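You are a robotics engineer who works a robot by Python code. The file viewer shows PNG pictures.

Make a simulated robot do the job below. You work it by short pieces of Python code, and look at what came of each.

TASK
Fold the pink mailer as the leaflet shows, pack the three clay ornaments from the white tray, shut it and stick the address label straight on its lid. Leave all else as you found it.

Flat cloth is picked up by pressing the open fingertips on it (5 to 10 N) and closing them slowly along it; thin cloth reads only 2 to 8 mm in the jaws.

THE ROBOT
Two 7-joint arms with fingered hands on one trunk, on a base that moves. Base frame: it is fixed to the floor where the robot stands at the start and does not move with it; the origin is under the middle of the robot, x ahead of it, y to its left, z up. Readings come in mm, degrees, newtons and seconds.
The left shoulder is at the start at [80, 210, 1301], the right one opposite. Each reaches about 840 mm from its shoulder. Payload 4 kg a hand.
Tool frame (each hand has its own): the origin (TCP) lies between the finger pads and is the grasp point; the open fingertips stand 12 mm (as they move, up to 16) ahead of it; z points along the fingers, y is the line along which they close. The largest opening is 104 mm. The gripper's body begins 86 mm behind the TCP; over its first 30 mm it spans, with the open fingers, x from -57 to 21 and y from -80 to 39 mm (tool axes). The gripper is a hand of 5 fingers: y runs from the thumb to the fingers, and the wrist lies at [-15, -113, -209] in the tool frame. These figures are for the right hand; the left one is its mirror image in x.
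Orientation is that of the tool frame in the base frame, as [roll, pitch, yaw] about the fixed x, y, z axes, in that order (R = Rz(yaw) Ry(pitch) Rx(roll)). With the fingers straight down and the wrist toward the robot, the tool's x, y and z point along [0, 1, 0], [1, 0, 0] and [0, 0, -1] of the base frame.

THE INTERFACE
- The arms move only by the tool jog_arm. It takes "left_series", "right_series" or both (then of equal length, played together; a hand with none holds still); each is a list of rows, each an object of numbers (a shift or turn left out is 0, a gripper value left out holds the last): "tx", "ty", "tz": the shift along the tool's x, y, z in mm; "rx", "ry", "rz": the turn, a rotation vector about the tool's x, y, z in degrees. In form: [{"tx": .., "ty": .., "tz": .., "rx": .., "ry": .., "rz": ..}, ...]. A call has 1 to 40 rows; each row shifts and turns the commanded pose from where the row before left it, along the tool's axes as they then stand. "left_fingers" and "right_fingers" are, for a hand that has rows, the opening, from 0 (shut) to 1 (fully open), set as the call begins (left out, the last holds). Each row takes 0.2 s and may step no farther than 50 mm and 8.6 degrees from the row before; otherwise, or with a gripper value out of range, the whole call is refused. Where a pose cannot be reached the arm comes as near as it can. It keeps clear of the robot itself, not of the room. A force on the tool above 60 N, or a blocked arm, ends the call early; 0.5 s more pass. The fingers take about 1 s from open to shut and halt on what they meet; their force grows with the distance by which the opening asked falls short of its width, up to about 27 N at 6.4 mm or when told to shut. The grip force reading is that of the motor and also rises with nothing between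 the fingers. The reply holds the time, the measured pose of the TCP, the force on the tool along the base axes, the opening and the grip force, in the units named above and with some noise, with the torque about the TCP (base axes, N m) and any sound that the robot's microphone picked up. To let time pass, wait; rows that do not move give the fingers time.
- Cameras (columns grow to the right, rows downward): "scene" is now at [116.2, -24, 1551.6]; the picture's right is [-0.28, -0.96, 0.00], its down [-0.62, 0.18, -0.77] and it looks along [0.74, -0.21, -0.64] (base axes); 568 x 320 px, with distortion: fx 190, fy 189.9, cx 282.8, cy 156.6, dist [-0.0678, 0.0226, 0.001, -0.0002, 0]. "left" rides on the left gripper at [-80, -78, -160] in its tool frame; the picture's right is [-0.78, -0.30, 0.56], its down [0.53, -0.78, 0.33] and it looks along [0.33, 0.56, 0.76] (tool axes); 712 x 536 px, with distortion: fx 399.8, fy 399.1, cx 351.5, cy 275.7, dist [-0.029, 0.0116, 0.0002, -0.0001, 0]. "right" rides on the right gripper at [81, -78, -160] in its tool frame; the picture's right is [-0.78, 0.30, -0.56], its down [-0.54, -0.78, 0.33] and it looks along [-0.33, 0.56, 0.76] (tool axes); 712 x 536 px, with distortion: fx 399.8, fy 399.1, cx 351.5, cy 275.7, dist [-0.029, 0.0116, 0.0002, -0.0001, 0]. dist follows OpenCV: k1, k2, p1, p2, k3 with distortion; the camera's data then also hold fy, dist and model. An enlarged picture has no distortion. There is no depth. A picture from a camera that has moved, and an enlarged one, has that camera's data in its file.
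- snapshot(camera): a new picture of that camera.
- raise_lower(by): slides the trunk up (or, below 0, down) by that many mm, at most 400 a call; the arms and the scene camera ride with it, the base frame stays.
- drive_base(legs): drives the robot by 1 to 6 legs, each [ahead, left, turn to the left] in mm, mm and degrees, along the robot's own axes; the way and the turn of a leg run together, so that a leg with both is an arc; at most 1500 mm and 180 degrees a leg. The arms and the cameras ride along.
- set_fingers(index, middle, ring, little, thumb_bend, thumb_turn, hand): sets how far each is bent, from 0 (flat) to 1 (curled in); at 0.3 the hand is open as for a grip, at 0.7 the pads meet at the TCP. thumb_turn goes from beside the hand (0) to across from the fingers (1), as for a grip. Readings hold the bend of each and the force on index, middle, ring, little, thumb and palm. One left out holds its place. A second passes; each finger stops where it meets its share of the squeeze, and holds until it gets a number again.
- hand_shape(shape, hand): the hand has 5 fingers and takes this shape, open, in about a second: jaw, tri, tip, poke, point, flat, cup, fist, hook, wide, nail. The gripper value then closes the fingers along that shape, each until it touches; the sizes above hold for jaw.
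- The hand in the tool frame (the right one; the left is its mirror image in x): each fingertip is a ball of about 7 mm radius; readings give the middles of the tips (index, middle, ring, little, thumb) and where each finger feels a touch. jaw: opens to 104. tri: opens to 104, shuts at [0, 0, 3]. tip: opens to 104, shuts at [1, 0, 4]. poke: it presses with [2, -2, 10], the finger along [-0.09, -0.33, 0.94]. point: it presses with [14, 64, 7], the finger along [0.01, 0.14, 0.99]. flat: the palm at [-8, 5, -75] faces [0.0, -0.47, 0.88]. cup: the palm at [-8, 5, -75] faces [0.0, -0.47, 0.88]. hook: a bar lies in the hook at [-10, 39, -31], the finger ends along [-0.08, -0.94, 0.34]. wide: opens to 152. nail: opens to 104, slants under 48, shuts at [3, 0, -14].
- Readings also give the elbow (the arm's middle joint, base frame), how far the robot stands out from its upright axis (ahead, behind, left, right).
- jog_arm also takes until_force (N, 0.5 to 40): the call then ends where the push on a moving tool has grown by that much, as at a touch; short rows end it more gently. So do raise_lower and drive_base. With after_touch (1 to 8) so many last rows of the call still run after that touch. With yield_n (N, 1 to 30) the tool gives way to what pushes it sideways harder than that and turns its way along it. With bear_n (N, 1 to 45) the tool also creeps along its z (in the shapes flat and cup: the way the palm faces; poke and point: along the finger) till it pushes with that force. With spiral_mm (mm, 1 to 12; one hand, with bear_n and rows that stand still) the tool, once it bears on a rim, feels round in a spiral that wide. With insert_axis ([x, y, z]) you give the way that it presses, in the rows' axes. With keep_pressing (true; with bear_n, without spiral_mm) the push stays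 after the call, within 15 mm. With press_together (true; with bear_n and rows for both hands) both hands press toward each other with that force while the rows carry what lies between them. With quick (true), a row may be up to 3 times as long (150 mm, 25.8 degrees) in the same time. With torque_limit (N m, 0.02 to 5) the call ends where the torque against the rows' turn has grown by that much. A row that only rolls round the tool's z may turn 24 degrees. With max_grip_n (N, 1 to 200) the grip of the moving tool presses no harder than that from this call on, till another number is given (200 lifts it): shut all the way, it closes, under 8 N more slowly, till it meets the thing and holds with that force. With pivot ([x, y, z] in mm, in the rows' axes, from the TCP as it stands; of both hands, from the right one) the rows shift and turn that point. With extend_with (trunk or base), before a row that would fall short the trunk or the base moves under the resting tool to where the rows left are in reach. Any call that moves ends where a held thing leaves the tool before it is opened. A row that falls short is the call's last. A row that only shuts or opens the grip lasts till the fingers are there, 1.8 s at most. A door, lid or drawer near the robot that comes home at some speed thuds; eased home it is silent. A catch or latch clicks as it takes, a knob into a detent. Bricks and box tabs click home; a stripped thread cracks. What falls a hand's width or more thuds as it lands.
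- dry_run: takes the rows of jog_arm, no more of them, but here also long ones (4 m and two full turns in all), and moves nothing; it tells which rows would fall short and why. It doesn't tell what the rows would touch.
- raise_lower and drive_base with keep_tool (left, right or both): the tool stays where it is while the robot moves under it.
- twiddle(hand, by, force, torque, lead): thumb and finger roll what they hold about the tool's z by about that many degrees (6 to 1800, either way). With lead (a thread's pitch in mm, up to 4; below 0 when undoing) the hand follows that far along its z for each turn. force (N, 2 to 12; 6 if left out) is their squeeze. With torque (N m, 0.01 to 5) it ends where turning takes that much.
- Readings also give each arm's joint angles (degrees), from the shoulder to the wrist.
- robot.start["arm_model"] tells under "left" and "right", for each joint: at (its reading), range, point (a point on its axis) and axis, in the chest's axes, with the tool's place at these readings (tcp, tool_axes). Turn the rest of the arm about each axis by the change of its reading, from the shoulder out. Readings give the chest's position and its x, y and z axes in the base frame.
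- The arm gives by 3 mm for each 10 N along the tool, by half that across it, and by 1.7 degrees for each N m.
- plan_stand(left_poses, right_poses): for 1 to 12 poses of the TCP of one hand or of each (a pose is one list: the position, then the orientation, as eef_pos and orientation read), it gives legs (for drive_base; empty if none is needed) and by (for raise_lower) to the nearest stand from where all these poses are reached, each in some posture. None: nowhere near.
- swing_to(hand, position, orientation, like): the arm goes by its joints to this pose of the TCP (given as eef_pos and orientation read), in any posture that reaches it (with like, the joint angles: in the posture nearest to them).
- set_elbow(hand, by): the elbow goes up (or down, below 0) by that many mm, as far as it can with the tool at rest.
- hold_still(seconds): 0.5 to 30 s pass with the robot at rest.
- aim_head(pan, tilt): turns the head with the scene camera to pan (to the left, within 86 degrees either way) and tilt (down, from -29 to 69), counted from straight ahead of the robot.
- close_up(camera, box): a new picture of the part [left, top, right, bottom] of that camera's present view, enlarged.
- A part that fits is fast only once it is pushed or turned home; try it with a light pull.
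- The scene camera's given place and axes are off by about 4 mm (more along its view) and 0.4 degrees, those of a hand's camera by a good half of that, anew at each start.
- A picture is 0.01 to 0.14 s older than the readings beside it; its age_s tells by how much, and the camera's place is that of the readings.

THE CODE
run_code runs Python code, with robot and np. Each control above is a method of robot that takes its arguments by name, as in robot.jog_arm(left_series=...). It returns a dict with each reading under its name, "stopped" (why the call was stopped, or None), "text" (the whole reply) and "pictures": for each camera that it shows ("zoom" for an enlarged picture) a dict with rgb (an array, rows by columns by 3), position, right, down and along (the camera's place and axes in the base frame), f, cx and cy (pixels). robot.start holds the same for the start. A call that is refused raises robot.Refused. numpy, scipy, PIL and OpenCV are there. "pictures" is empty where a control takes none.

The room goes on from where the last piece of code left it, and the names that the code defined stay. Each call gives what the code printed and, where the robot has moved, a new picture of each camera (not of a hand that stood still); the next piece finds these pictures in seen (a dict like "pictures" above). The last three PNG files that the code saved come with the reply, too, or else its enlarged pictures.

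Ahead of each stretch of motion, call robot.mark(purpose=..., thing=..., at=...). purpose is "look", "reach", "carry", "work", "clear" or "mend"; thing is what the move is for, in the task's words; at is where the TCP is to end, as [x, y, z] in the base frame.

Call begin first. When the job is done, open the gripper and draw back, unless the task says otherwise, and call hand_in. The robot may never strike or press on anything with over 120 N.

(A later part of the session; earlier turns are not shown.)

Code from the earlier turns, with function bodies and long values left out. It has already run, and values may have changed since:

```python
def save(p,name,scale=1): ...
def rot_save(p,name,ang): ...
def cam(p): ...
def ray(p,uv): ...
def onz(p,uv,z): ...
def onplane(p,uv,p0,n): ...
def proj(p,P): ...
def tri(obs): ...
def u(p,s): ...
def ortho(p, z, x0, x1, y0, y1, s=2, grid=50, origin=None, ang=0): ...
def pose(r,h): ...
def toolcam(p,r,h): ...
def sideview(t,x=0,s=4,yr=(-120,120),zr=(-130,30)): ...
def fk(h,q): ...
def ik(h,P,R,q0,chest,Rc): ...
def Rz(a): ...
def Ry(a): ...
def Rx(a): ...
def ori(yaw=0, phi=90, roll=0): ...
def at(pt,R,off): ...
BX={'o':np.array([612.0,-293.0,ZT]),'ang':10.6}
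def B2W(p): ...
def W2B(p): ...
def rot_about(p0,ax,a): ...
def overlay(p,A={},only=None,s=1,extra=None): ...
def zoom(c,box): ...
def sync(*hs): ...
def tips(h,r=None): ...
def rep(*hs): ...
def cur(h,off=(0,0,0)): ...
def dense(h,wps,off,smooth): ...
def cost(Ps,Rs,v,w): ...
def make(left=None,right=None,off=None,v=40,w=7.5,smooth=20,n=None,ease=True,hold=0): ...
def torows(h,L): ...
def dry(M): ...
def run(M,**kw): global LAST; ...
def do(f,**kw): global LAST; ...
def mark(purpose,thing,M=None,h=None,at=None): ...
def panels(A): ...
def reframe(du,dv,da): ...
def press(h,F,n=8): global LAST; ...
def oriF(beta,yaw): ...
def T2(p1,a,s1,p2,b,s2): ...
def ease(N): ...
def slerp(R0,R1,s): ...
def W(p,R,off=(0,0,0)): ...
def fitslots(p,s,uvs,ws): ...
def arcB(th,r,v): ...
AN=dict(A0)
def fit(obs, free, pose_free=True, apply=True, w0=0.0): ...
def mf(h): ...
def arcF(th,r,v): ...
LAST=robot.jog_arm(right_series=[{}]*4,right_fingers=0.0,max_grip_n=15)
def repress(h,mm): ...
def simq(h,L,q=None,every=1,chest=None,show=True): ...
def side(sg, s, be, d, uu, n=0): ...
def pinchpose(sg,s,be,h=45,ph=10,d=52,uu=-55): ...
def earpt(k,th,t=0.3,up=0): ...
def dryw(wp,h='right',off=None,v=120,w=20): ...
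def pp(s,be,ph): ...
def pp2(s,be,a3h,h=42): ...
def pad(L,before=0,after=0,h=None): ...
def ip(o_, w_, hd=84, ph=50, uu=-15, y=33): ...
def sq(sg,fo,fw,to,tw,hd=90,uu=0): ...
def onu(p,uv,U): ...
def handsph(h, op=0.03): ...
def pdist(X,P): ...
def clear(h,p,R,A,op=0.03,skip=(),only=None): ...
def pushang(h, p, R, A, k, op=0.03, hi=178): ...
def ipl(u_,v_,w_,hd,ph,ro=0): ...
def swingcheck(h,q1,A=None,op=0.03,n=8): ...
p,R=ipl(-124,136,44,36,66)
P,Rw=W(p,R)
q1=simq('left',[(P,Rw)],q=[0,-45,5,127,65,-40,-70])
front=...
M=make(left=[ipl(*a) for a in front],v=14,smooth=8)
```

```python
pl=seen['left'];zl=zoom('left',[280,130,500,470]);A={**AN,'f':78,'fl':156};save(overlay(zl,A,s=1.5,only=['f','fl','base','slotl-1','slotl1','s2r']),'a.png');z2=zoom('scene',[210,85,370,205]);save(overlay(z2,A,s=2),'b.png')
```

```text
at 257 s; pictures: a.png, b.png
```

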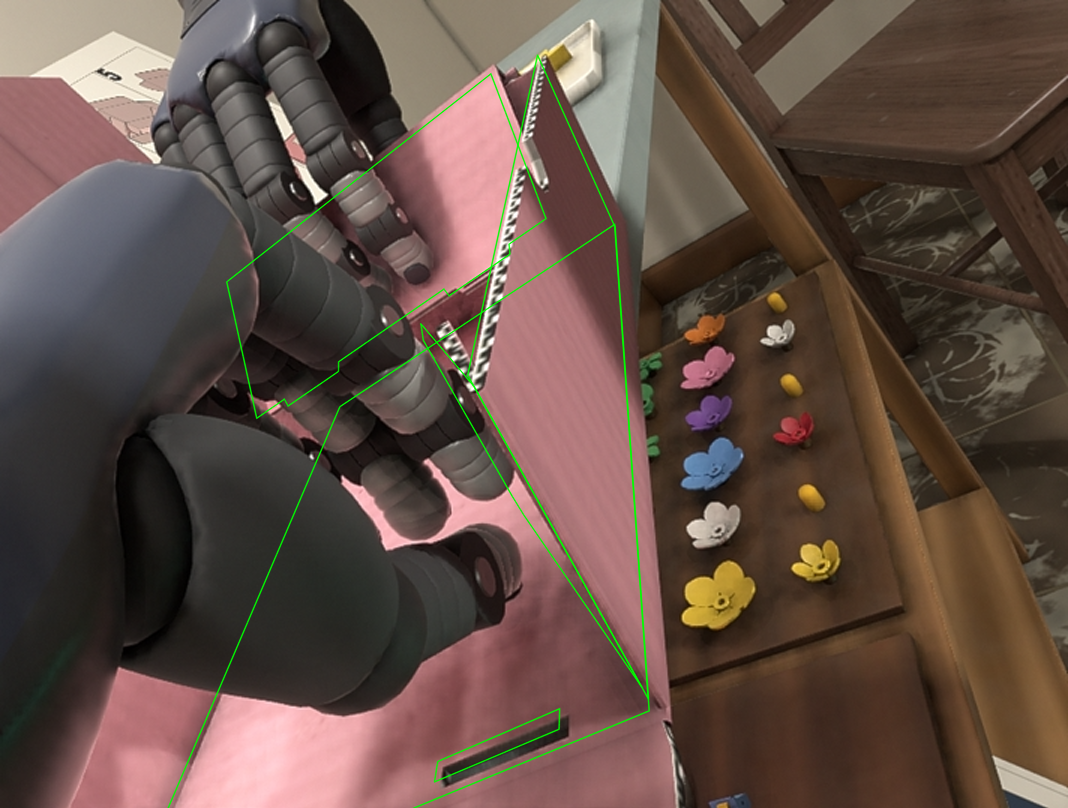

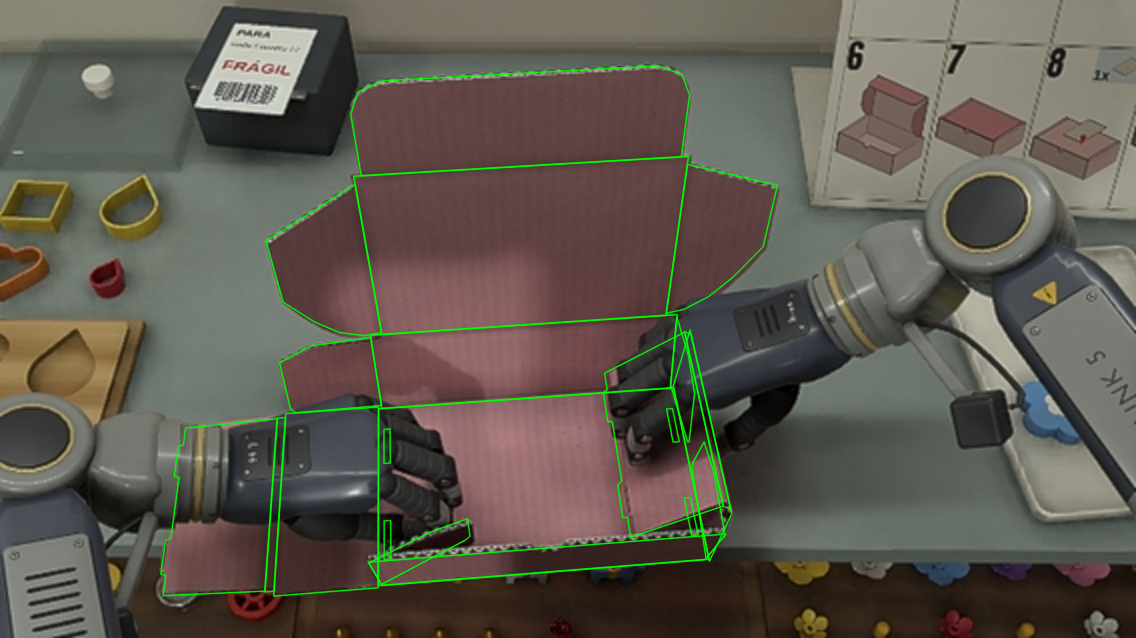

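```python
AN.update(f=78,fl=83)
go=[(-28,82,31,86,55),(-18,112,30,84,52),(-12,160,30,80,48),(20,198,34,76,48,8),(70,202,32,72,48,18),(103,192,29,72,48,18),(102,161,28,72,48,18)]
push=[(76,160,28,72,48,18),(52,156,28,72,48,18),(32,141,28,70,48,8),(19,118,29,66,52),(18,96,31,62,55),(25,81,33,59,57),(31,73,34,58,58)]
for a in push[-2:]+[(33,72,34,58,58)]:
    p,R=ipl(*a);an=pushang('left',p,R,AN,'bl');print(a,an,sorted(clear('left',p,R,{**AN,'bl':an[0]},skip=('bl',)).items(),key=lambda x:x[1][0])[:4])
M=make(left=[ipl(*a) for a in go],v=24,smooth=10);dry(M)
mark('reach','pink mailer: back left ear',M);run(M)
M=make(left=[ipl(*a) for a in push],v=14,smooth=8)
mark('work','pink mailer: back left ear',M);run(M);rep('right')
```

```text
(25, 81, 33, 59, 57) (np.float64(134.0), 18) [('fl', (2.7, 35)), ('wl', (12.0, 28)), ('b', (12.1, 26)), ('base', (13.9, 32))]
(31, 73, 34, 58, 58) (np.float64(153.0), 26) [('fl', (1.6, 36)), ('b', (6.8, 26)), ('wl', (9.5, 27)), ('lid', (10.1, 26))]
(33, 72, 34, 58, 58) (np.float64(161.0), 26) [('fl', (1.7, 36)), ('b', (4.9, 26)), ('wl', (8.0, 27)), ('lid', (8.3, 26))]
DRY {'left': 13} every row is in reach
left fingertips at the last pose, as now bent (base frame): [[586.0, -130.0, 850.0], [600.0, -121.0, 846.0], [612.0, -110.0, 844.0], [623.0, -95.0, 849.0], [580.0, -116.0, 838.0]]
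t 260.1 stopped None ["left joints allow a turn about the tool's z of: [30.0, -230.0]"]
  left tcp [104.2 169.   23.2] err [ 0.8 -2.  -0.5] 0.1 F [0.  0.1 0.4] w 5.4 ff [0.0, 0.1, 0.1, 0.0, 0.0, 0.0] q [8, 37, 38, 45, 53, -102, -88]
    idx [102.6 158.8  27.6] mid [117.7 163.7  22.9] thumb [100.1 173.8  14.2]
t 263.0 stopped None ["left joints allow a turn about the tool's z of: [270.0, -170.0]"]
  left tcp [32.2 83.1 32.7] err [ 1.5 -0.8 -0.1] 0.2 F [-1.9  0.6 -0.9] w 2.6 ff [0.1, 0.0, 1.1, 0.0, 0.0, 0.0] q [-24, 3, 35, 95, 63, -69, -73]
    idx [32.4 72.  33.9] mid [46.4 80.7 34.2] thumb [28.5 88.6 25. ]
t 263.0 stopped None ["left joints allow a turn about the tool's z of: [270.0, -170.0]"]
  right tcp [  -8.3 -100.5   41.8] err [-0.6  3.4  7.6] 0.8 F [-0.8  5.7 17.3] w 44.1 ff [8.0, 6.3, 1.9, 0.0, 0.3, 0.0] q [47, 45, -70, 79, -90, 82, 104]
    idx [-14.6 -68.2  44.9] mid [  2.1 -67.5  45.8] thumb [  -7.5 -122.    34.9]
at 263 s; pictures: scene, left
```

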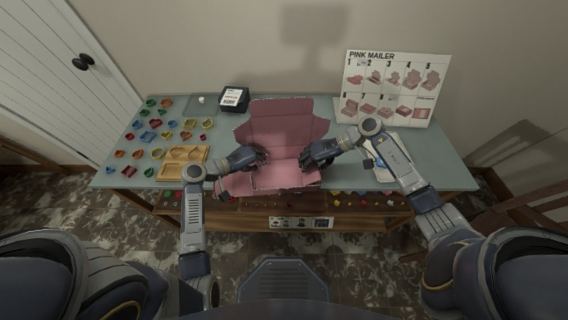

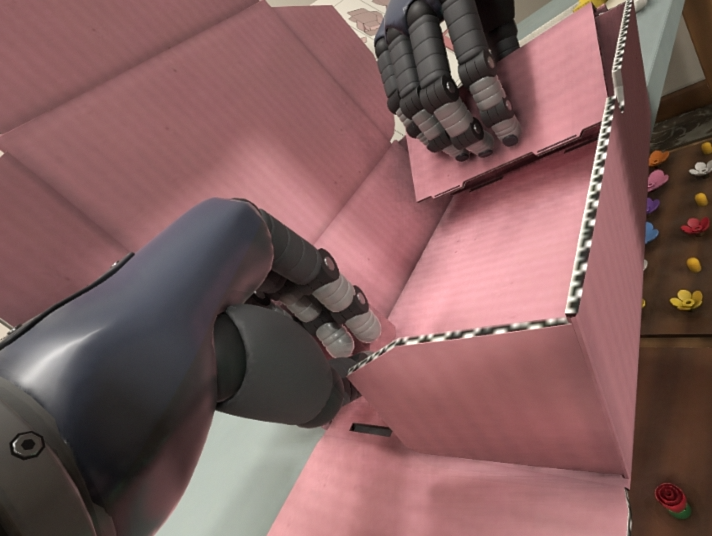

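```python
pl=seen['left'];zl=zoom('left',[300,260,460,450]);A={**AN,'bl':150};save(overlay(zl,A,s=1.5,only=['bl','fl','base','slotl1']),'a.png');z2=zoom('scene',[210,85,370,205]);save(overlay(z2,A,s=2),'b.png');save(overlay(pl,A,s=1.5),'c.png')
print(pushang('left',*[W2B(pose(LAST,'left')[0]),cur('left')[1]],AN,'bl'))
```

```text
(np.float64(159.0), 26)
at 263 s; pictures: a.png, b.png, c.png
```

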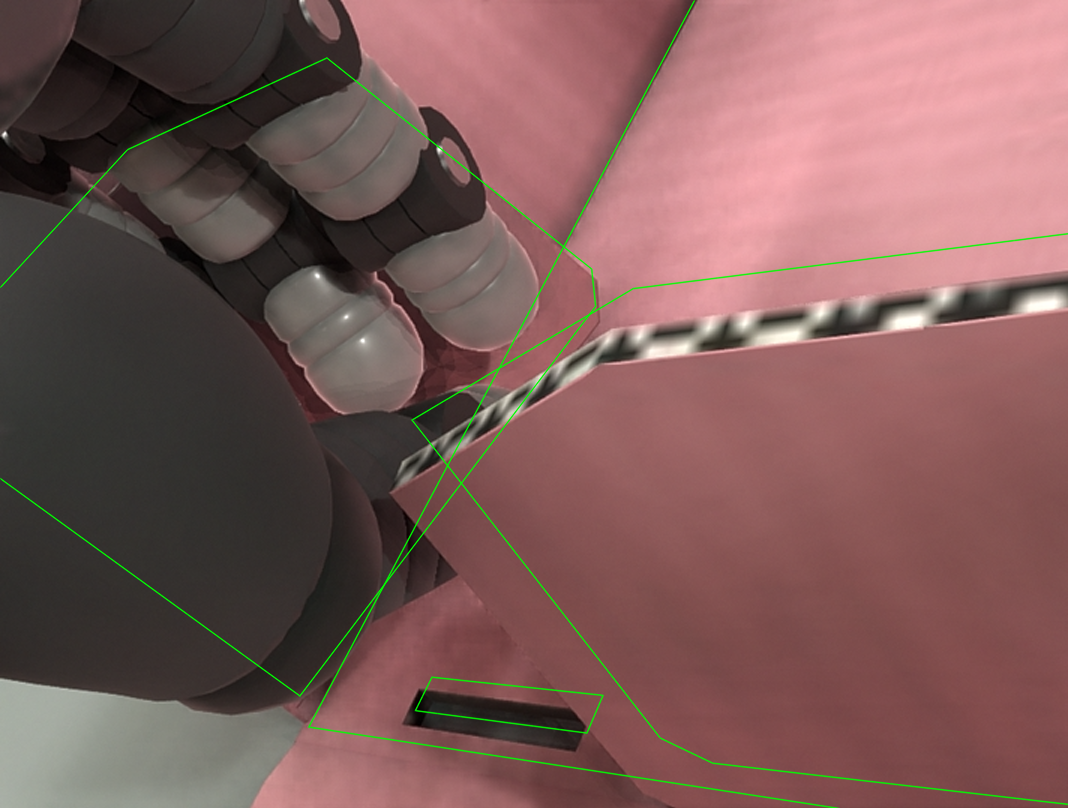

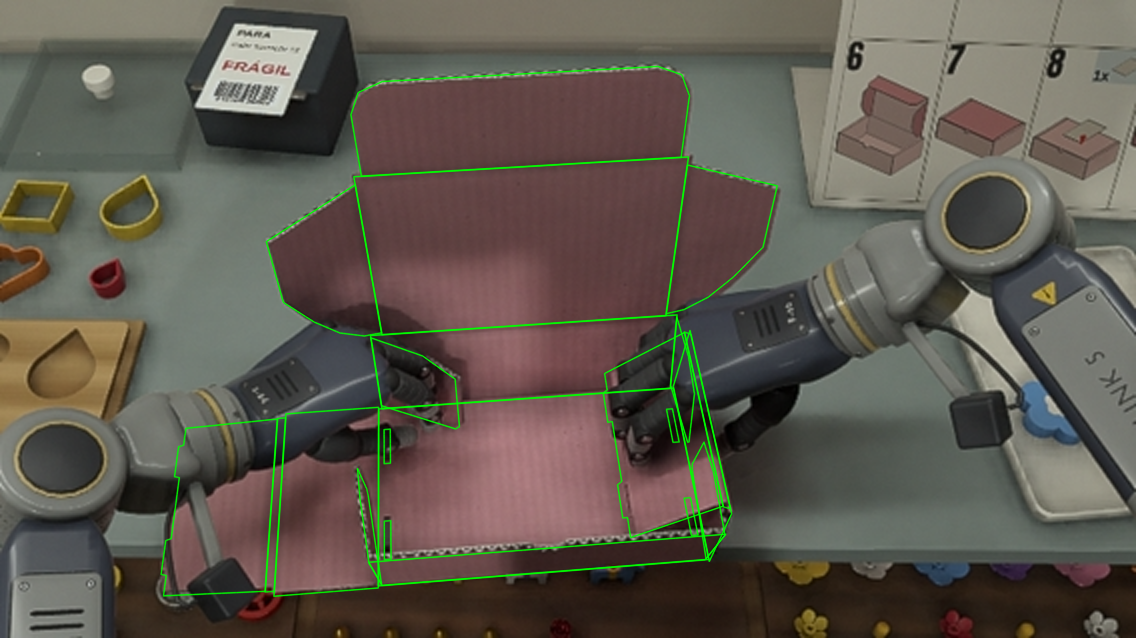

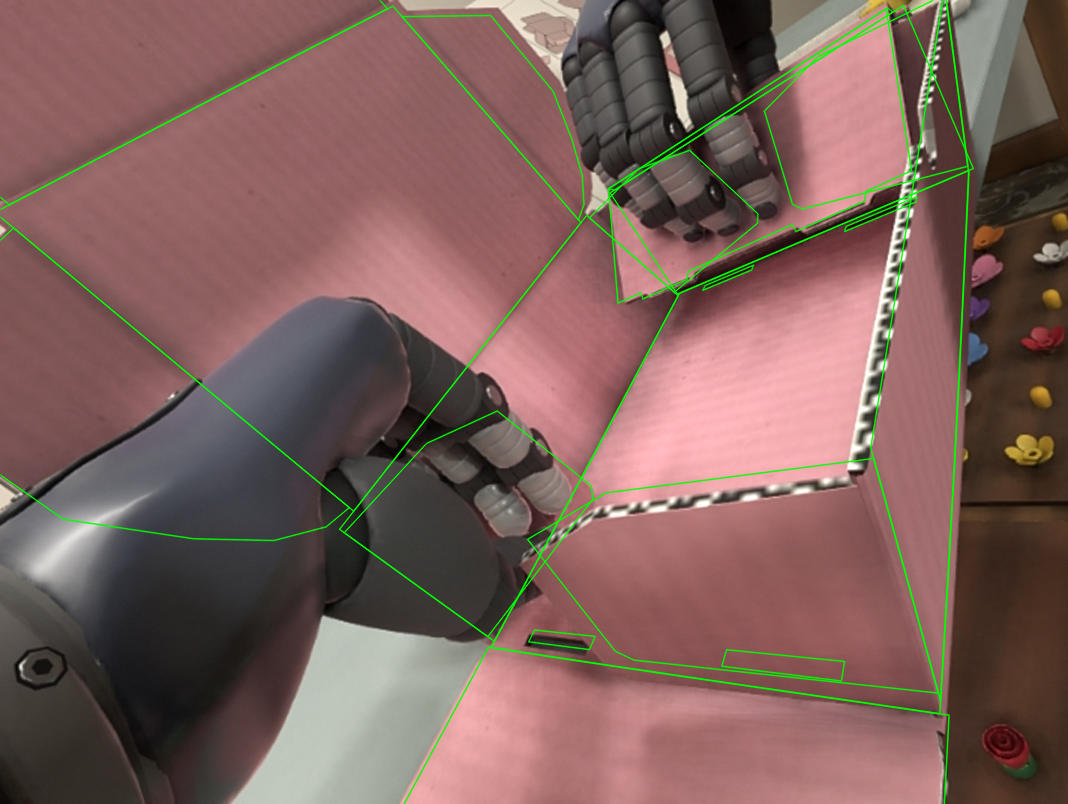

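```python
AN.update(bl=78);reframe(0,1.5,0)
up=[ipl(22,80,48,54,62),ipl(10,92,78,44,68),ipl(-4,102,100,32,74)]
for p,R in up: print(sorted(clear('left',p,R,AN,skip=('bl',)).items(),key=lambda x:x[1][0])[:3])
GL=np.array([2.5,59,3.5]);RH=ori(10,85)
pg=earpt('bl',75,up=22);print(pg,pg-RH@GL,sorted(clear('left',pg-RH@GL,RH,AN,op=1).items(),key=lambda x:x[1][0])[:4])
for th in(75,90):
    pg2=earpt('bl',th,up=4);print(th,pg2-RH@GL,sorted(clear('left',pg2-RH@GL,RH,{**AN,'b':th},op=1).items(),key=lambda x:x[1][0])[:5])
M=make(left=up,v=20,smooth=10);mark('clear','pink mailer: back left ear',M);run(M)
M=make(left=[(pg-RH@GL,RH)],v=20);dry(M);mark('reach','pink mailer: front and back walls',M);run(M,left_fingers=1.0);rep('right');print(LAST['left_fingertips'])
```

```text
[('fl', (-2.0, 35)), ('wl', (15.3, 26)), ('b', (19.8, 26))]
[('fl', (6.3, 34)), ('wl', (25.4, 26)), ('lid', (42.0, 26))]
[('fl', (21.0, 32)), ('wl', (37.9, 28)), ('f', (55.2, 34))]
[ 24.8 121.9  91.4] [-33.  109.2  89.7] [('f', (5.2, 32)), ('fl', (10.5, 32)), ('bl', (15.1, 0)), ('wl', (41.3, 20))]
75 [-29.1 109.2  72.2] [('f', (-5.4, 32)), ('bl', (1.1, 0)), ('fl', (2.7, 32)), ('wl', (37.5, 28)), ('lid', (50.1, 2))]
90 [-46.3 109.2  58.7] [('bl', (1.0, 0)), ('f', (13.6, 33)), ('fl', (16.7, 33)), ('wl', (24.3, 28)), ('lid', (41.7, 4))]
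t 264.7 stopped None ["left joints allow a turn about the tool's z of: [230.0, -240.0]"]
  left tcp [ -7.4 110.5 100.9] err [ 1.6 -1.1 -0.6] 0.1 F [-0.2 -0.7  0.5] w 2.4 ff [0.0, 0.1, 0.0, 0.0, 0.0, 0.0] q [-30, -2, 26, 124, 20, -73, -20]
    idx [ -2.4 100.6  99.4] mid [  6.2 115.3  99.8] thumb [-14.7 114.8  95.4]
DRY {'left': 7} every row is in reach
left fingertips at the last pose, as now bent (base frame): [[481.0, -215.0, 909.0], [473.0, -200.0, 909.0], [467.0, -184.0, 912.0], [461.0, -171.0, 925.0], [462.0, -217.0, 909.0]]
t 266.4 stopped None ["left joints allow a turn about the tool's z of: [100.0, -180.0]"]
  left tcp [-32.1 109.6  89. ] err [ 0.9  0.4 -0.7] 0.4 F [-0.7  0.3  0.1] w 99.2 ff [0.0, 0.1, 0.0, 0.1, 0.0, 0.1] q [-43, 5, 11, 122, -30, -94, 35]
    idx [ 26.4 114.   91.5] mid [ 24.2 130.7  89.2] thumb [-89.3  99.6  82.1]
t 266.4 stopped None ["left joints allow a turn about the tool's z of: [100.0, -180.0]"]
  right tcp [  -8.2 -102.2   41.6] err [-0.4  3.1  7.4] 0.8 F [-0.4  5.2 17.6] w 43.7 ff [7.9, 6.1, 2.0, 0.0, 0.3, 0.1] q [47, 45, -70, 79, -90, 82, 104]
    idx [-14.5 -69.9  44.7] mid [  2.3 -69.3  45.6] thumb [  -7.4 -123.8   34.7]
[[-5.6, 58.3, 2.6], [11.3, 58.8, 4.9], [26.6, 59.1, -0.3], [42.8, 57.3, -19.1], [0.0, -58.5, 1.8]]
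at 266 s; pictures: scene, left
```

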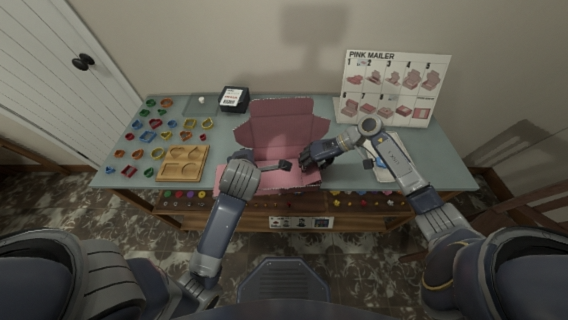

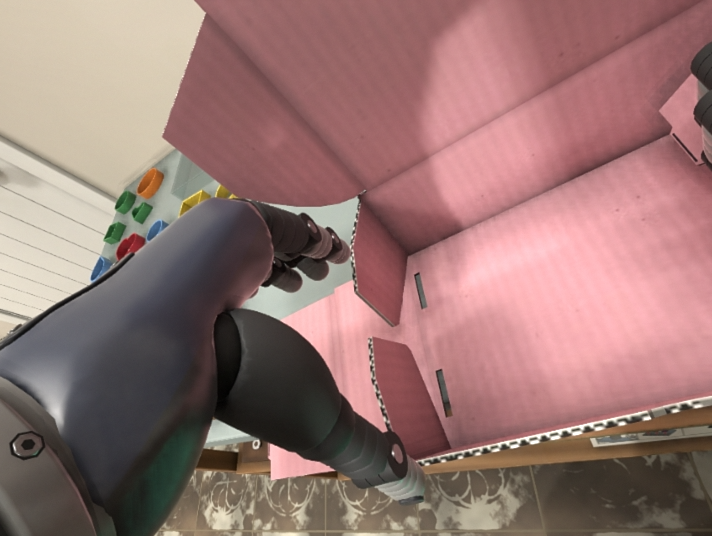

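```python
pl=seen['left'];zl=zoom('left',[280,180,520,490]);save(zl,'a.png',1.5);z2=zoom('scene',[210,85,370,205]);save(z2,'b.png',2);save(overlay(zl,AN,s=1.5,only=['bl','fl','f','b','slotl1','slotl-1']),'c.png')
```

```text
at 266 s; pictures: a.png, b.png, c.png
```

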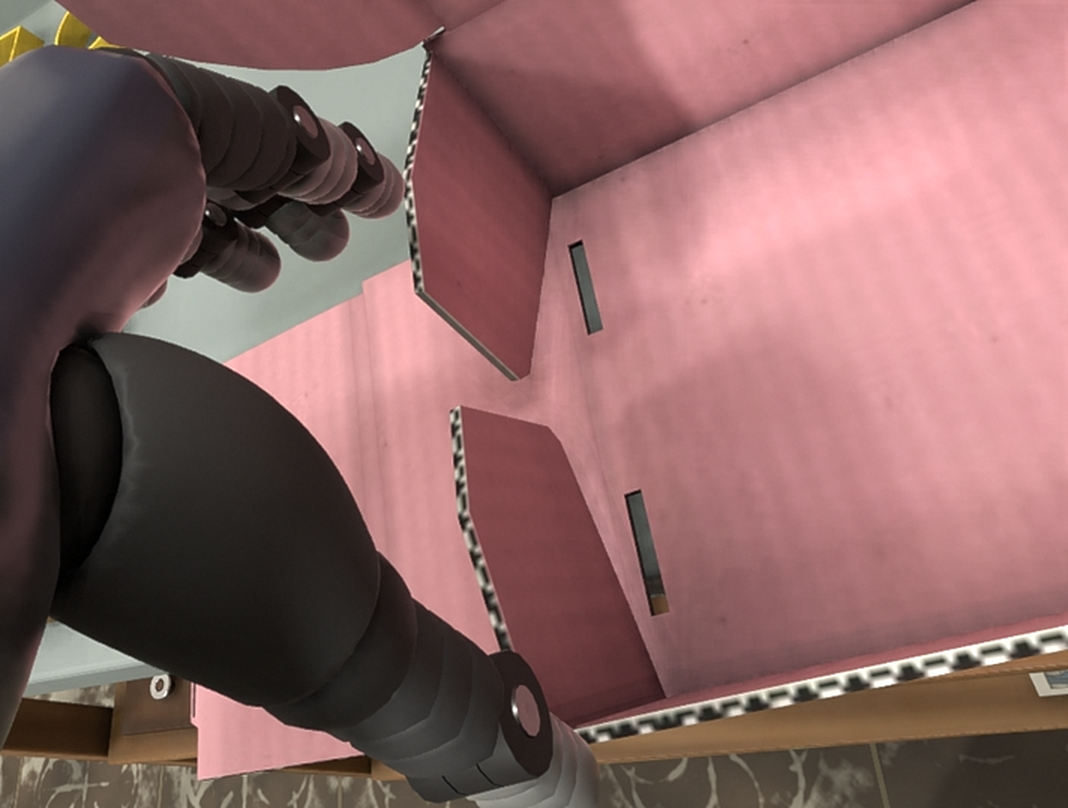

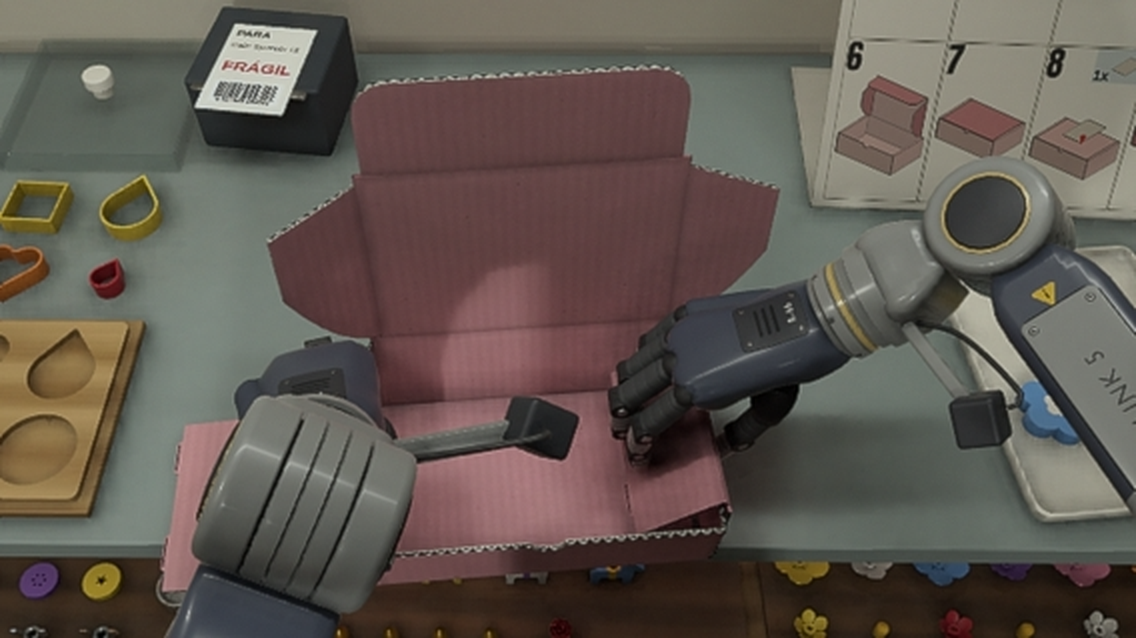

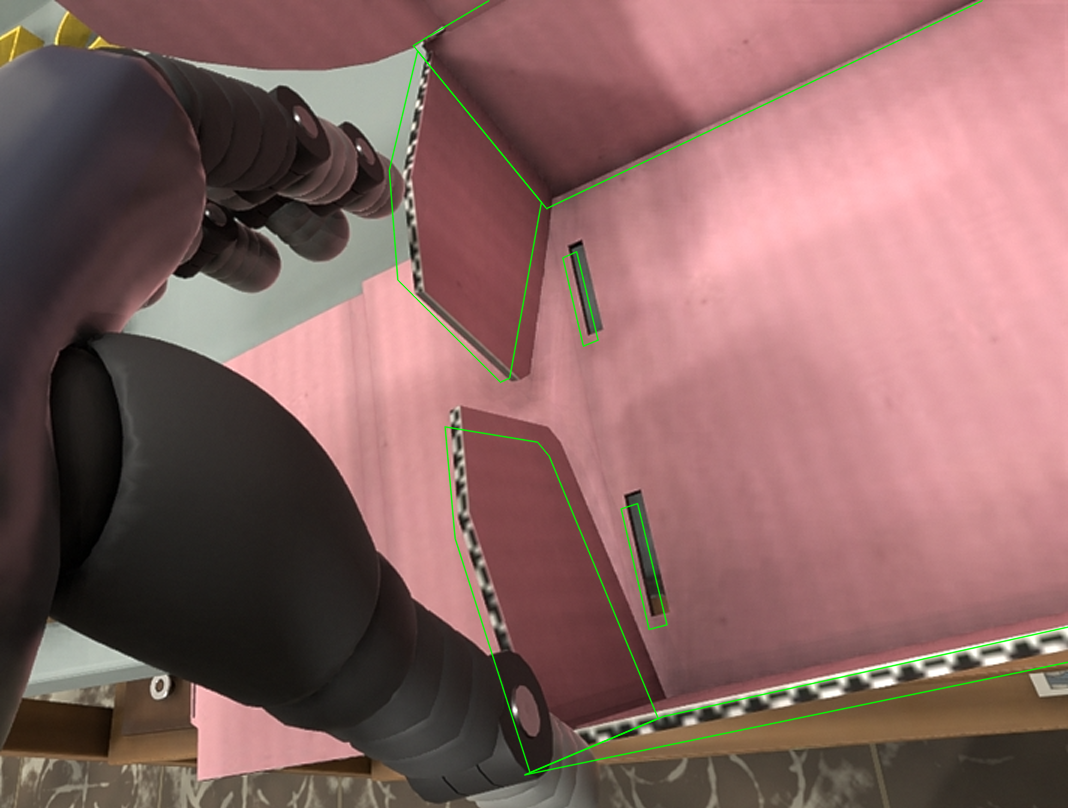

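```python
obs=[(zl,1.5,'slotl1',0,(602,331)),(zl,1.5,'slotl1',1,(589,335)),(zl,1.5,'slotl1',2,(568,245)),(zl,1.5,'slotl1',3,(582,240)),(zl,1.5,'slotl-1',0,(641,490)),(zl,1.5,'slotl-1',3,(667,612)),(zl,1.5,'bl',3,(419,292)),(zl,1.5,'bl',4,(409,178)),(zl,1.5,'bl',2,(516,378)),(zl,1.5,'fl',3,(456,409)),(zl,1.5,'fl',4,(463,520)),(zl,1.5,'b',2,(424,43)),(pl,1,'lid',2,(203,13)),(pl,1,'wl',5,(163,135)),(pl,1,'base',3,(673,134))]
fit(obs,['b','f','bl','fl','lid','wl']);rep()
print(panels(AN)['bl'])
```

```text
pose [7.1 1.1 2.6] {'b': 77.8, 'f': 78.6, 'bl': 83.4, 'fl': 85.6, 'lid': 1.3, 'wl': 56.4} res [ 3.7  4.3  5.9  5.8  1.8  0.5  1.7  3.3  1.4  0.3  0.5  8.   8.   1.6
 33.3]
t 266.4 stopped None ["left joints allow a turn about the tool's z of: [100.0, -180.0]"]
  left tcp [-34.2 110.1  89. ] err [ 0.9  0.3 -0.7] 0.4 F [-0.7  0.3  0.1] w 99.2 ff [0.0, 0.1, 0.0, 0.1, 0.0, 0.1] q [-43, 5, 11, 122, -30, -94, 35]
    idx [ 24.3 111.9  91.5] mid [ 22.9 128.7  89.2] thumb [-91.9 102.7  82.1]
  right tcp [ -20.  -102.6   41.6] err [-0.3  3.1  7.4] 0.8 F [-0.2  5.2 17.6] w 43.7 ff [7.9, 6.1, 2.0, 0.0, 0.3, 0.1] q [47, 45, -70, 79, -90, 82, 104]
    idx [-24.8 -70.   44.7] mid [ -8.  -70.1  45.6] thumb [ -20.1 -124.1   34.7]
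[[ 71.8 109.6   4.5]
 [ 10.6 116.9  17.7]
 [  7.9 117.3  21.9]
 [ 17.4 117.3  65.9]
 [ 44.1 114.4  73. ]
 [ 85.4 109.6  67.2]]
at 266 s; pictures: none, as the robot has not moved
```

```python
AN.update(lid=10,wl=22)
obs2=obs[:-1]+[(z2,2,'sr',0,(709,557)),(z2,2,'lid',3,(691,156))]
fit(obs2,['b','f','bl','fl','lid','wl']);rep();print(BX)
print(panels(AN)['bl']);save(overlay(pl,AN,s=1.5),'c.png')
```

```text
pose [-5.  -3.4 -2.7] {'b': 79.0, 'f': 78.3, 'bl': 78.6, 'fl': 83.5, 'lid': 5.9, 'wl': 15.8} res [0.9 0.2 0.6 0.2 0.7 1.5 1.  1.2 0.7 0.2 0.4 1.2 6.9 2.9 0.9 1.2]
t 266.4 stopped None ["left joints allow a turn about the tool's z of: [100.0, -180.0]"]
  left tcp [-34.6 112.   89. ] err [ 0.9  0.4 -0.7] 0.4 F [-0.7  0.3  0.1] w 99.2 ff [0.0, 0.1, 0.0, 0.1, 0.0, 0.1] q [-43, 5, 11, 122, -30, -94, 35]
    idx [ 23.8 116.5  91.5] mid [ 21.6 133.3  89.2] thumb [-91.8 101.9  82.1]
  right tcp [-10.2 -99.8  41.6] err [-0.5  3.1  7.4] 0.8 F [-0.5  5.2 17.6] w 43.7 ff [7.9, 6.1, 2.0, 0.0, 0.3, 0.1] q [47, 45, -70, 79, -90, 82, 104]
    idx [-16.6 -67.5  44.7] mid [  0.2 -66.8  45.6] thumb [  -9.4 -121.3   34.7]
{'o': array([ 531.7, -311.1,  823. ]), 'ang': np.float64(15.171585913135981)}
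[[ 71.8 109.6   4.5]
 [ 11.  122.1  16.3]
 [  8.3 122.8  20.4]
 [ 16.9 122.8  64.5]
 [ 43.1 117.9  72.3]
 [ 84.  109.6  67.5]]
at 266 s; pictures: c.png
```

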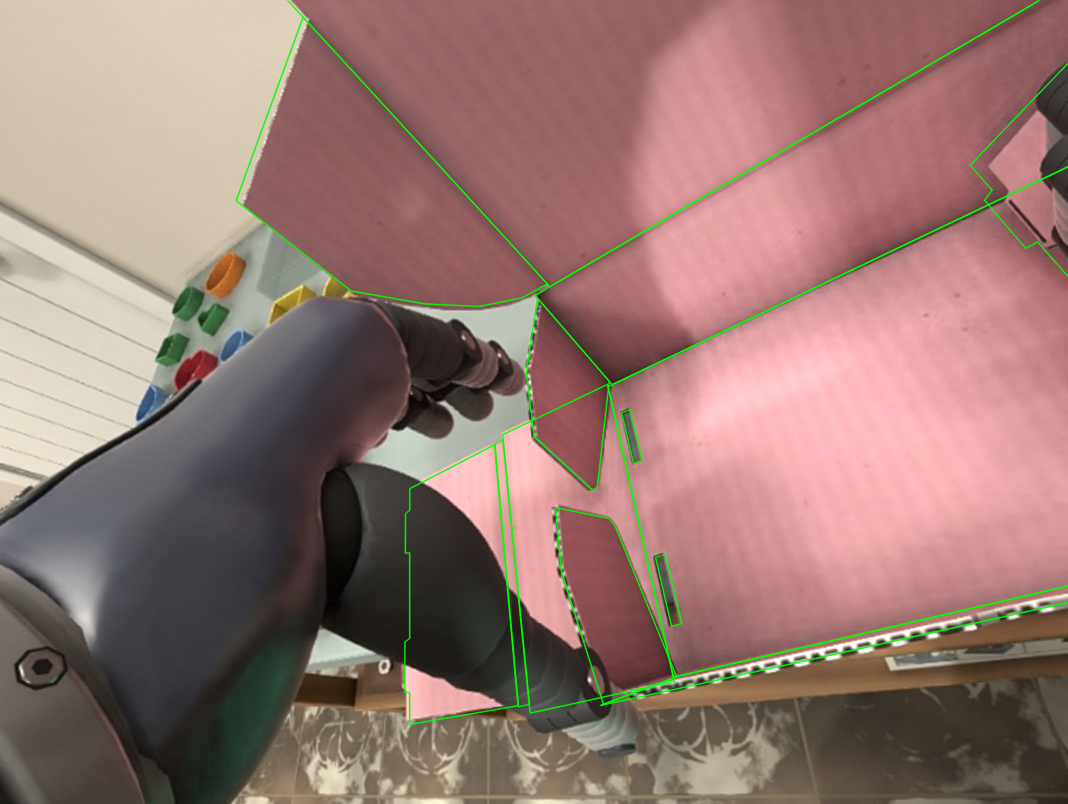

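```python
GL=np.array([2.8,58.5,3.8]);RH=ori(15,80)
e0=earpt('bl',79,0.22);print(e0)
wp=[(e0+[-8,0,15],RH),(e0+[-6,0,8],RH),(e0+[0,0,4],RH)]+[(earpt('bl',th,0.22,up=up_),RH) for th,up_ in((83,2),(88,1.5),(92,0))]
for p,R in wp: print(p.round(1),sorted(clear('left',p-R@GL,R,AN,op=.97,skip=('bl',)).items(),key=lambda x:x[1][0])[:3])
ML=make(left=wp,off={'left':GL},v=6,w=4,smooth=3,hold=1)['left']
pR,RR=cur('right');MR=make(right=[(pR+[0,2,5.5],RR)],n=3,ease=False)['right']
M={'left':ML,'right':pad(MR,2,len(ML)-5,'right')};dry(M)
mark('work','pink mailer: back wall',M,'left');run(M)
```

```text
[ 22.7 121.7  66.3]
[ 14.7 121.7  81.3] [('f', (3.6, 32)), ('fl', (15.2, 32)), ('wl', (54.1, 2))]
[ 16.7 121.7  74.3] [('f', (3.0, 32)), ('fl', (15.0, 32)), ('table', (47.2, 32))]
[ 22.7 121.7  70.3] [('f', (-2.0, 32)), ('fl', (12.9, 32)), ('table', (43.2, 32))]
[ 17.6 121.7  64.6] [('f', (3.9, 34)), ('fl', (15.5, 32)), ('table', (37.6, 32))]
[ 12.5 121.7  59.2] [('f', (7.7, 35)), ('fl', (19.2, 32)), ('table', (32.2, 32))]
[  9.3 121.7  53.7] [('f', (9.4, 35)), ('fl', (16.0, 8)), ('table', (26.7, 32))]
DRY {'left': 11, 'right': 11} every row is in reach
left fingertips at the last pose, as now bent (base frame): [[514.0, -200.0, 877.0], [507.0, -184.0, 876.0], [498.0, -171.0, 880.0], [486.0, -160.0, 899.0], [412.0, -252.0, 858.0]]
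right fingertips at the last pose, as now bent (base frame): [[534.0, -383.0, 863.0], [550.0, -378.0, 864.0], [567.0, -377.0, 866.0], [583.0, -377.0, 877.0], [555.0, -434.0, 854.0]]
t 268.9 stopped None ["left joints allow a turn about the tool's z of: [120.0, -180.0]", "right joints allow a turn about the tool's z of: [70.0, -360.0]"]
  left tcp [-44.4 102.7  45.7] err [ 1.8 -1.2 -1.6] 0.4 F [-0.1  0.9  0.2] w 101.1 ff [0.0, 0.2, 0.0, 0.0, 0.0, 0.1] q [-47, -3, 6, 116, -39, -87, 53]
    idx [ 13.1 112.2  53.3] mid [  9.5 128.6  51.1] thumb [-101.3   87.1   34. ]
  right tcp [  -9.4 -100.    40.7] err [0.4 0.9 1. ] 0.2 F [-0.5  3.   8.9] w 42.6 ff [5.1, 3.5, 0.8, 0.0, 0.6, 0.0] q [47, 46, -70, 79, -91, 82, 105]
    idx [-15.8 -67.7  43.4] mid [  0.9 -67.   43.1] thumb [  -8.5 -121.6   34.1]
at 269 s; pictures: scene, left
```

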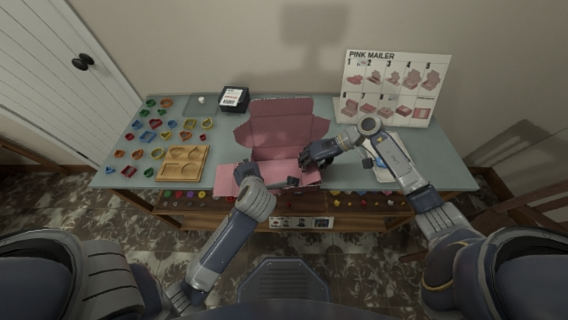

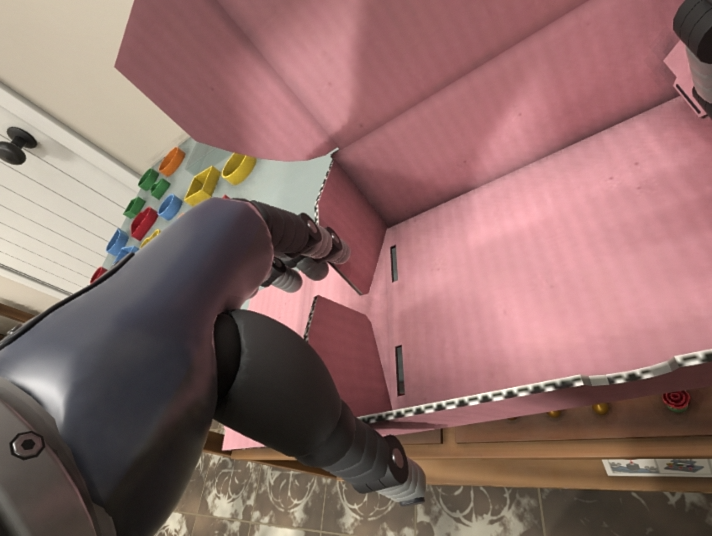

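```python
pl=seen['left'];zl=zoom('left',[250,140,430,320]);save(zl,'a.png',1.5);save(overlay(pl,AN,s=1.5),'c.png')
```

```text
at 269 s; pictures: a.png, c.png
```

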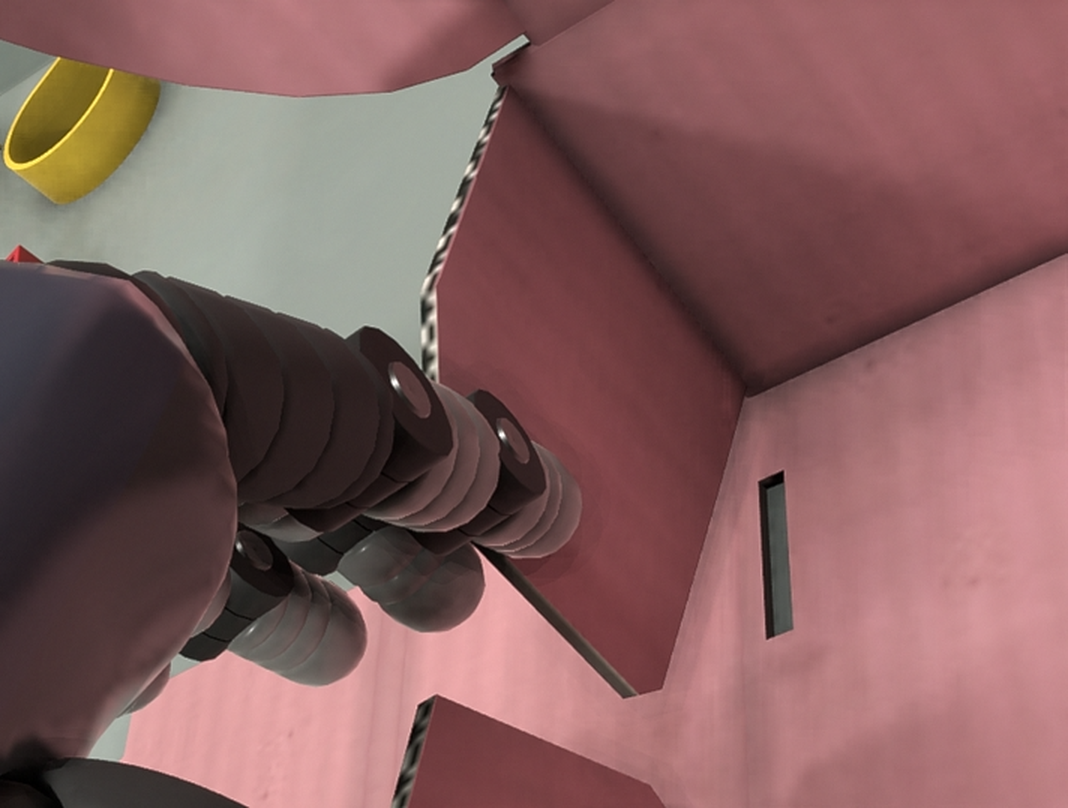

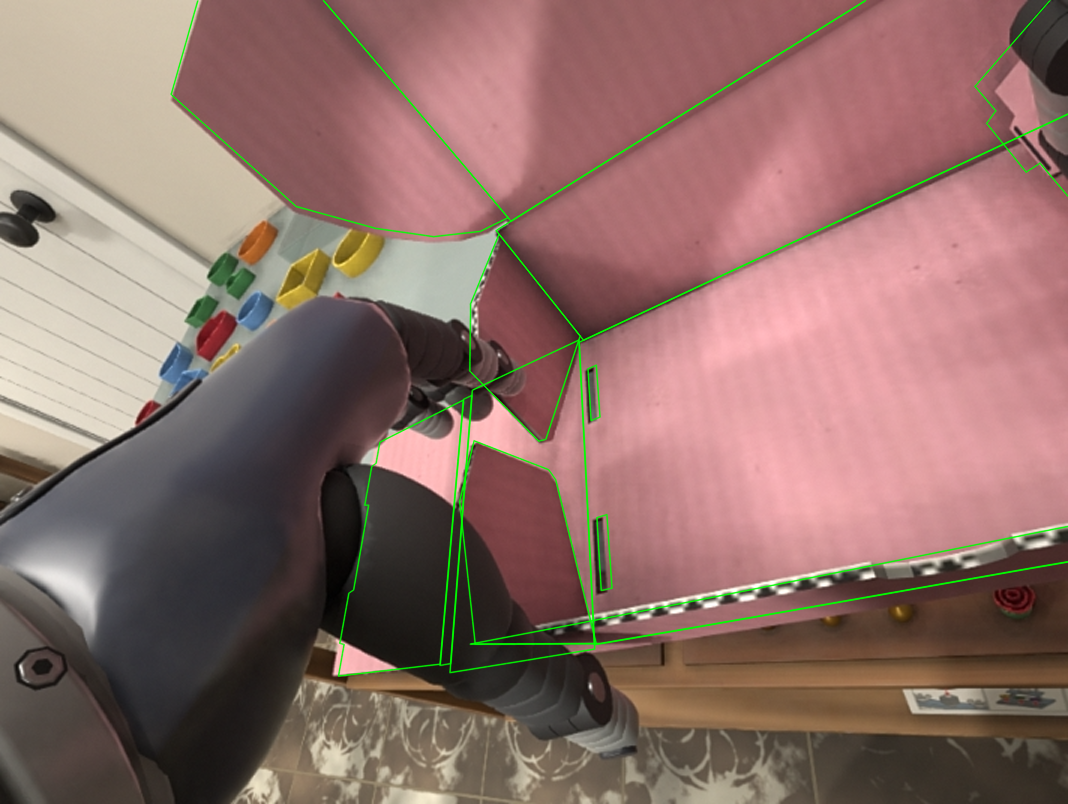

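```python
ML_=np.array([11.3,58.8,4.9]);E=np.array([1.5,-1.0,-1.4])
e0=earpt('bl',79,0.3)
wp=[(np.array([10,129,72])-E,RH),(e0+[-5,2,13]-E,RH),(e0+[0,0,9]-E,RH),(earpt('bl',79,0.3,up=5.5)-E,RH),(earpt('bl',82,0.3,up=4.5)-E,RH)]
M=make(left=wp,off={'left':ML_},v=8,w=4,smooth=3,hold=1)
mark('mend','pink mailer: back wall',M);run(M);rep('right')
pl=robot.snapshot(camera='left')['pictures']['left'];zl=zoom('left',[250,140,430,320]);save(overlay(zl,{**AN,'b':82},s=1.5,only=['bl','b']),'a.png')
```

```text
t 270.9 stopped None ["left joints allow a turn about the tool's z of: [120.0, -170.0]"]
  left tcp [-33.5  94.4  64. ] err [ 1.9 -1.8 -0.6] 0.5 F [0.3 0.6 0.9] w 94.6 ff [0.1, 0.9, 0.0, 0.0, 0.2, 0.1] q [-46, 2, 6, 116, -40, -89, 50]
    idx [ 24.  103.9  71.7] mid [ 22.3 119.8  69.7] thumb [-89.   79.1  52.4]
t 270.9 stopped None ["left joints allow a turn about the tool's z of: [120.0, -170.0]"]
  right tcp [  -9.4 -100.    40.7] err [0.4 0.9 1. ] 0.2 F [0.1 3.3 9.6] w 42.8 ff [5.1, 3.5, 0.7, 0.0, 0.6, 0.0] q [47, 46, -70, 79, -91, 82, 105]
    idx [-15.8 -67.7  43.4] mid [  0.9 -67.   43.1] thumb [  -9.9 -121.6   33.5]
at 272 s; pictures: scene, left, a.png
```

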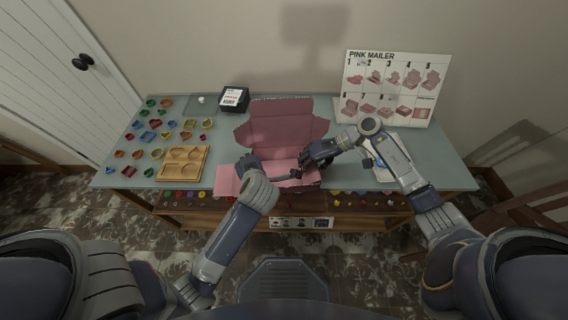

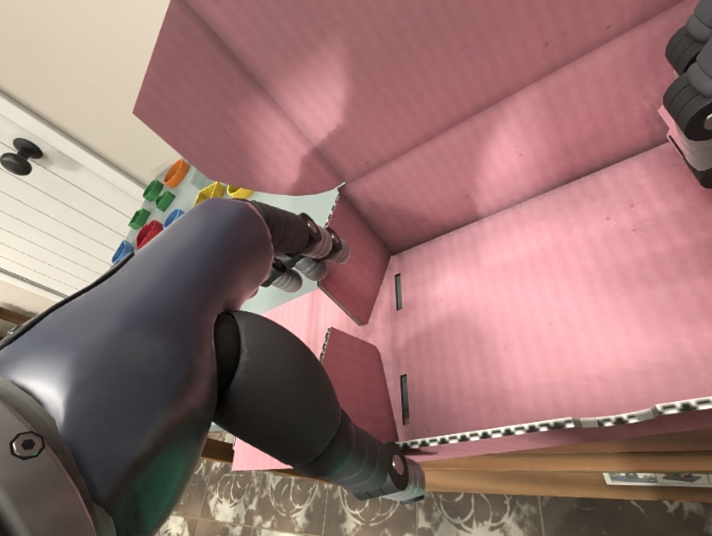

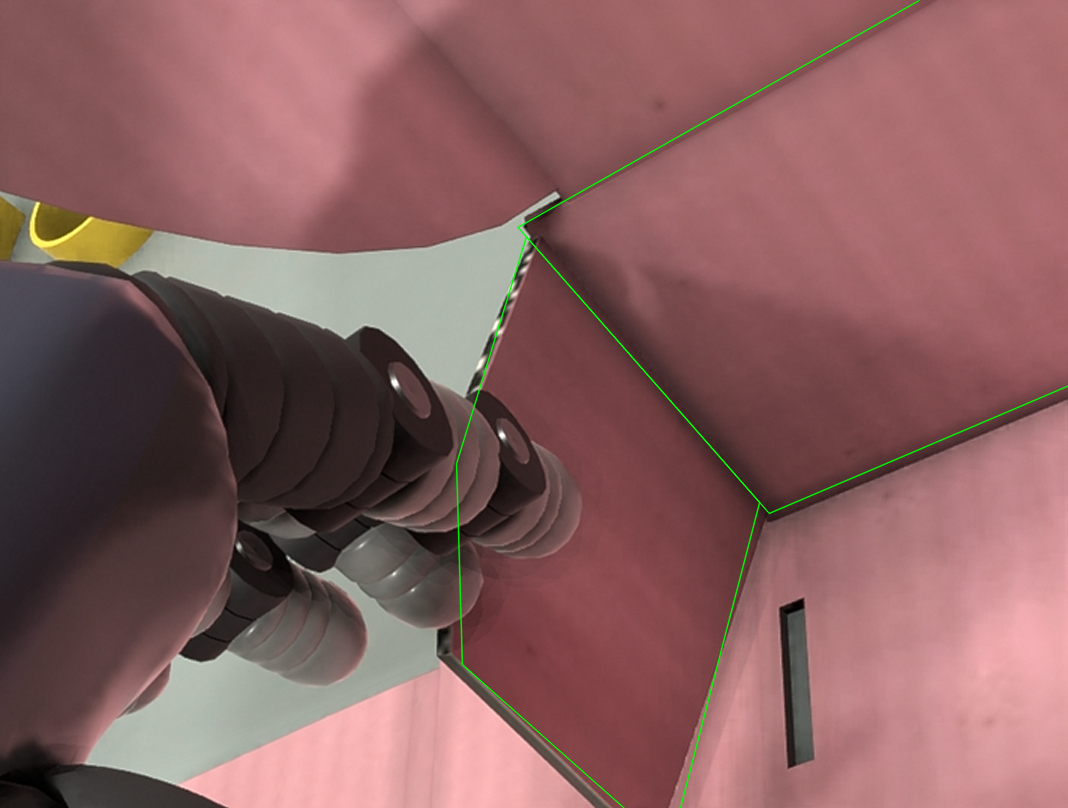

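```python
E=np.array([1.5,-1.6,-0.6])
wp=[(earpt('bl',th,0.3,up=up_)-E,RH) for th,up_ in((86,4),(90,3.3),(92,2))]
ML=make(left=wp,off={'left':ML_},v=4,w=4,smooth=2,hold=1)['left']
pR,RR=cur('right');MR=make(right=[(pR+[0,1,2.5],RR)],n=1,ease=False)['right']
M={'left':pad(ML,1,0,'left'),'right':pad(MR,0,len(ML),'right')}
mark('work','pink mailer: back wall',M,'left');run(M)
pl=robot.snapshot(camera='left')['pictures']['left'];zl=zoom('left',[250,140,430,320]);save(overlay(zl,{**AN,'b':90},s=1.5,only=['bl','b']),'a.png')
```

```text
t 275.1 stopped None ["left joints allow a turn about the tool's z of: [120.0, -170.0]", "right joints allow a turn about the tool's z of: [70.0, -360.0]"]
  left tcp [-42.   95.9  50.9] err [ 3.  -0.9 -0.8] 0.2 F [ 0.2 -0.5  0.2] w 94.6 ff [0.0, 0.1, 0.1, 0.0, 0.0, 0.1] q [-47, -1, 5, 116, -40, -88, 53]
    idx [ 15.5 105.4  58.3] mid [ 12.7 121.5  57.5] thumb [-97.6  80.5  39.6]
  right tcp [ -10.1 -100.4   42. ] err [-0.3 -0.5 -0.2] 0.2 F [-0.1  2.   5.3] w 41.6 ff [3.8, 1.9, 0.5, 0.0, 1.4, 0.0] q [47, 46, -70, 80, -91, 82, 106]
    idx [-16.4 -69.4  44.3] mid [  0.4 -69.2  44.5] thumb [ -10.  -122.    34.9]
at 276 s; pictures: scene, left, a.png
```

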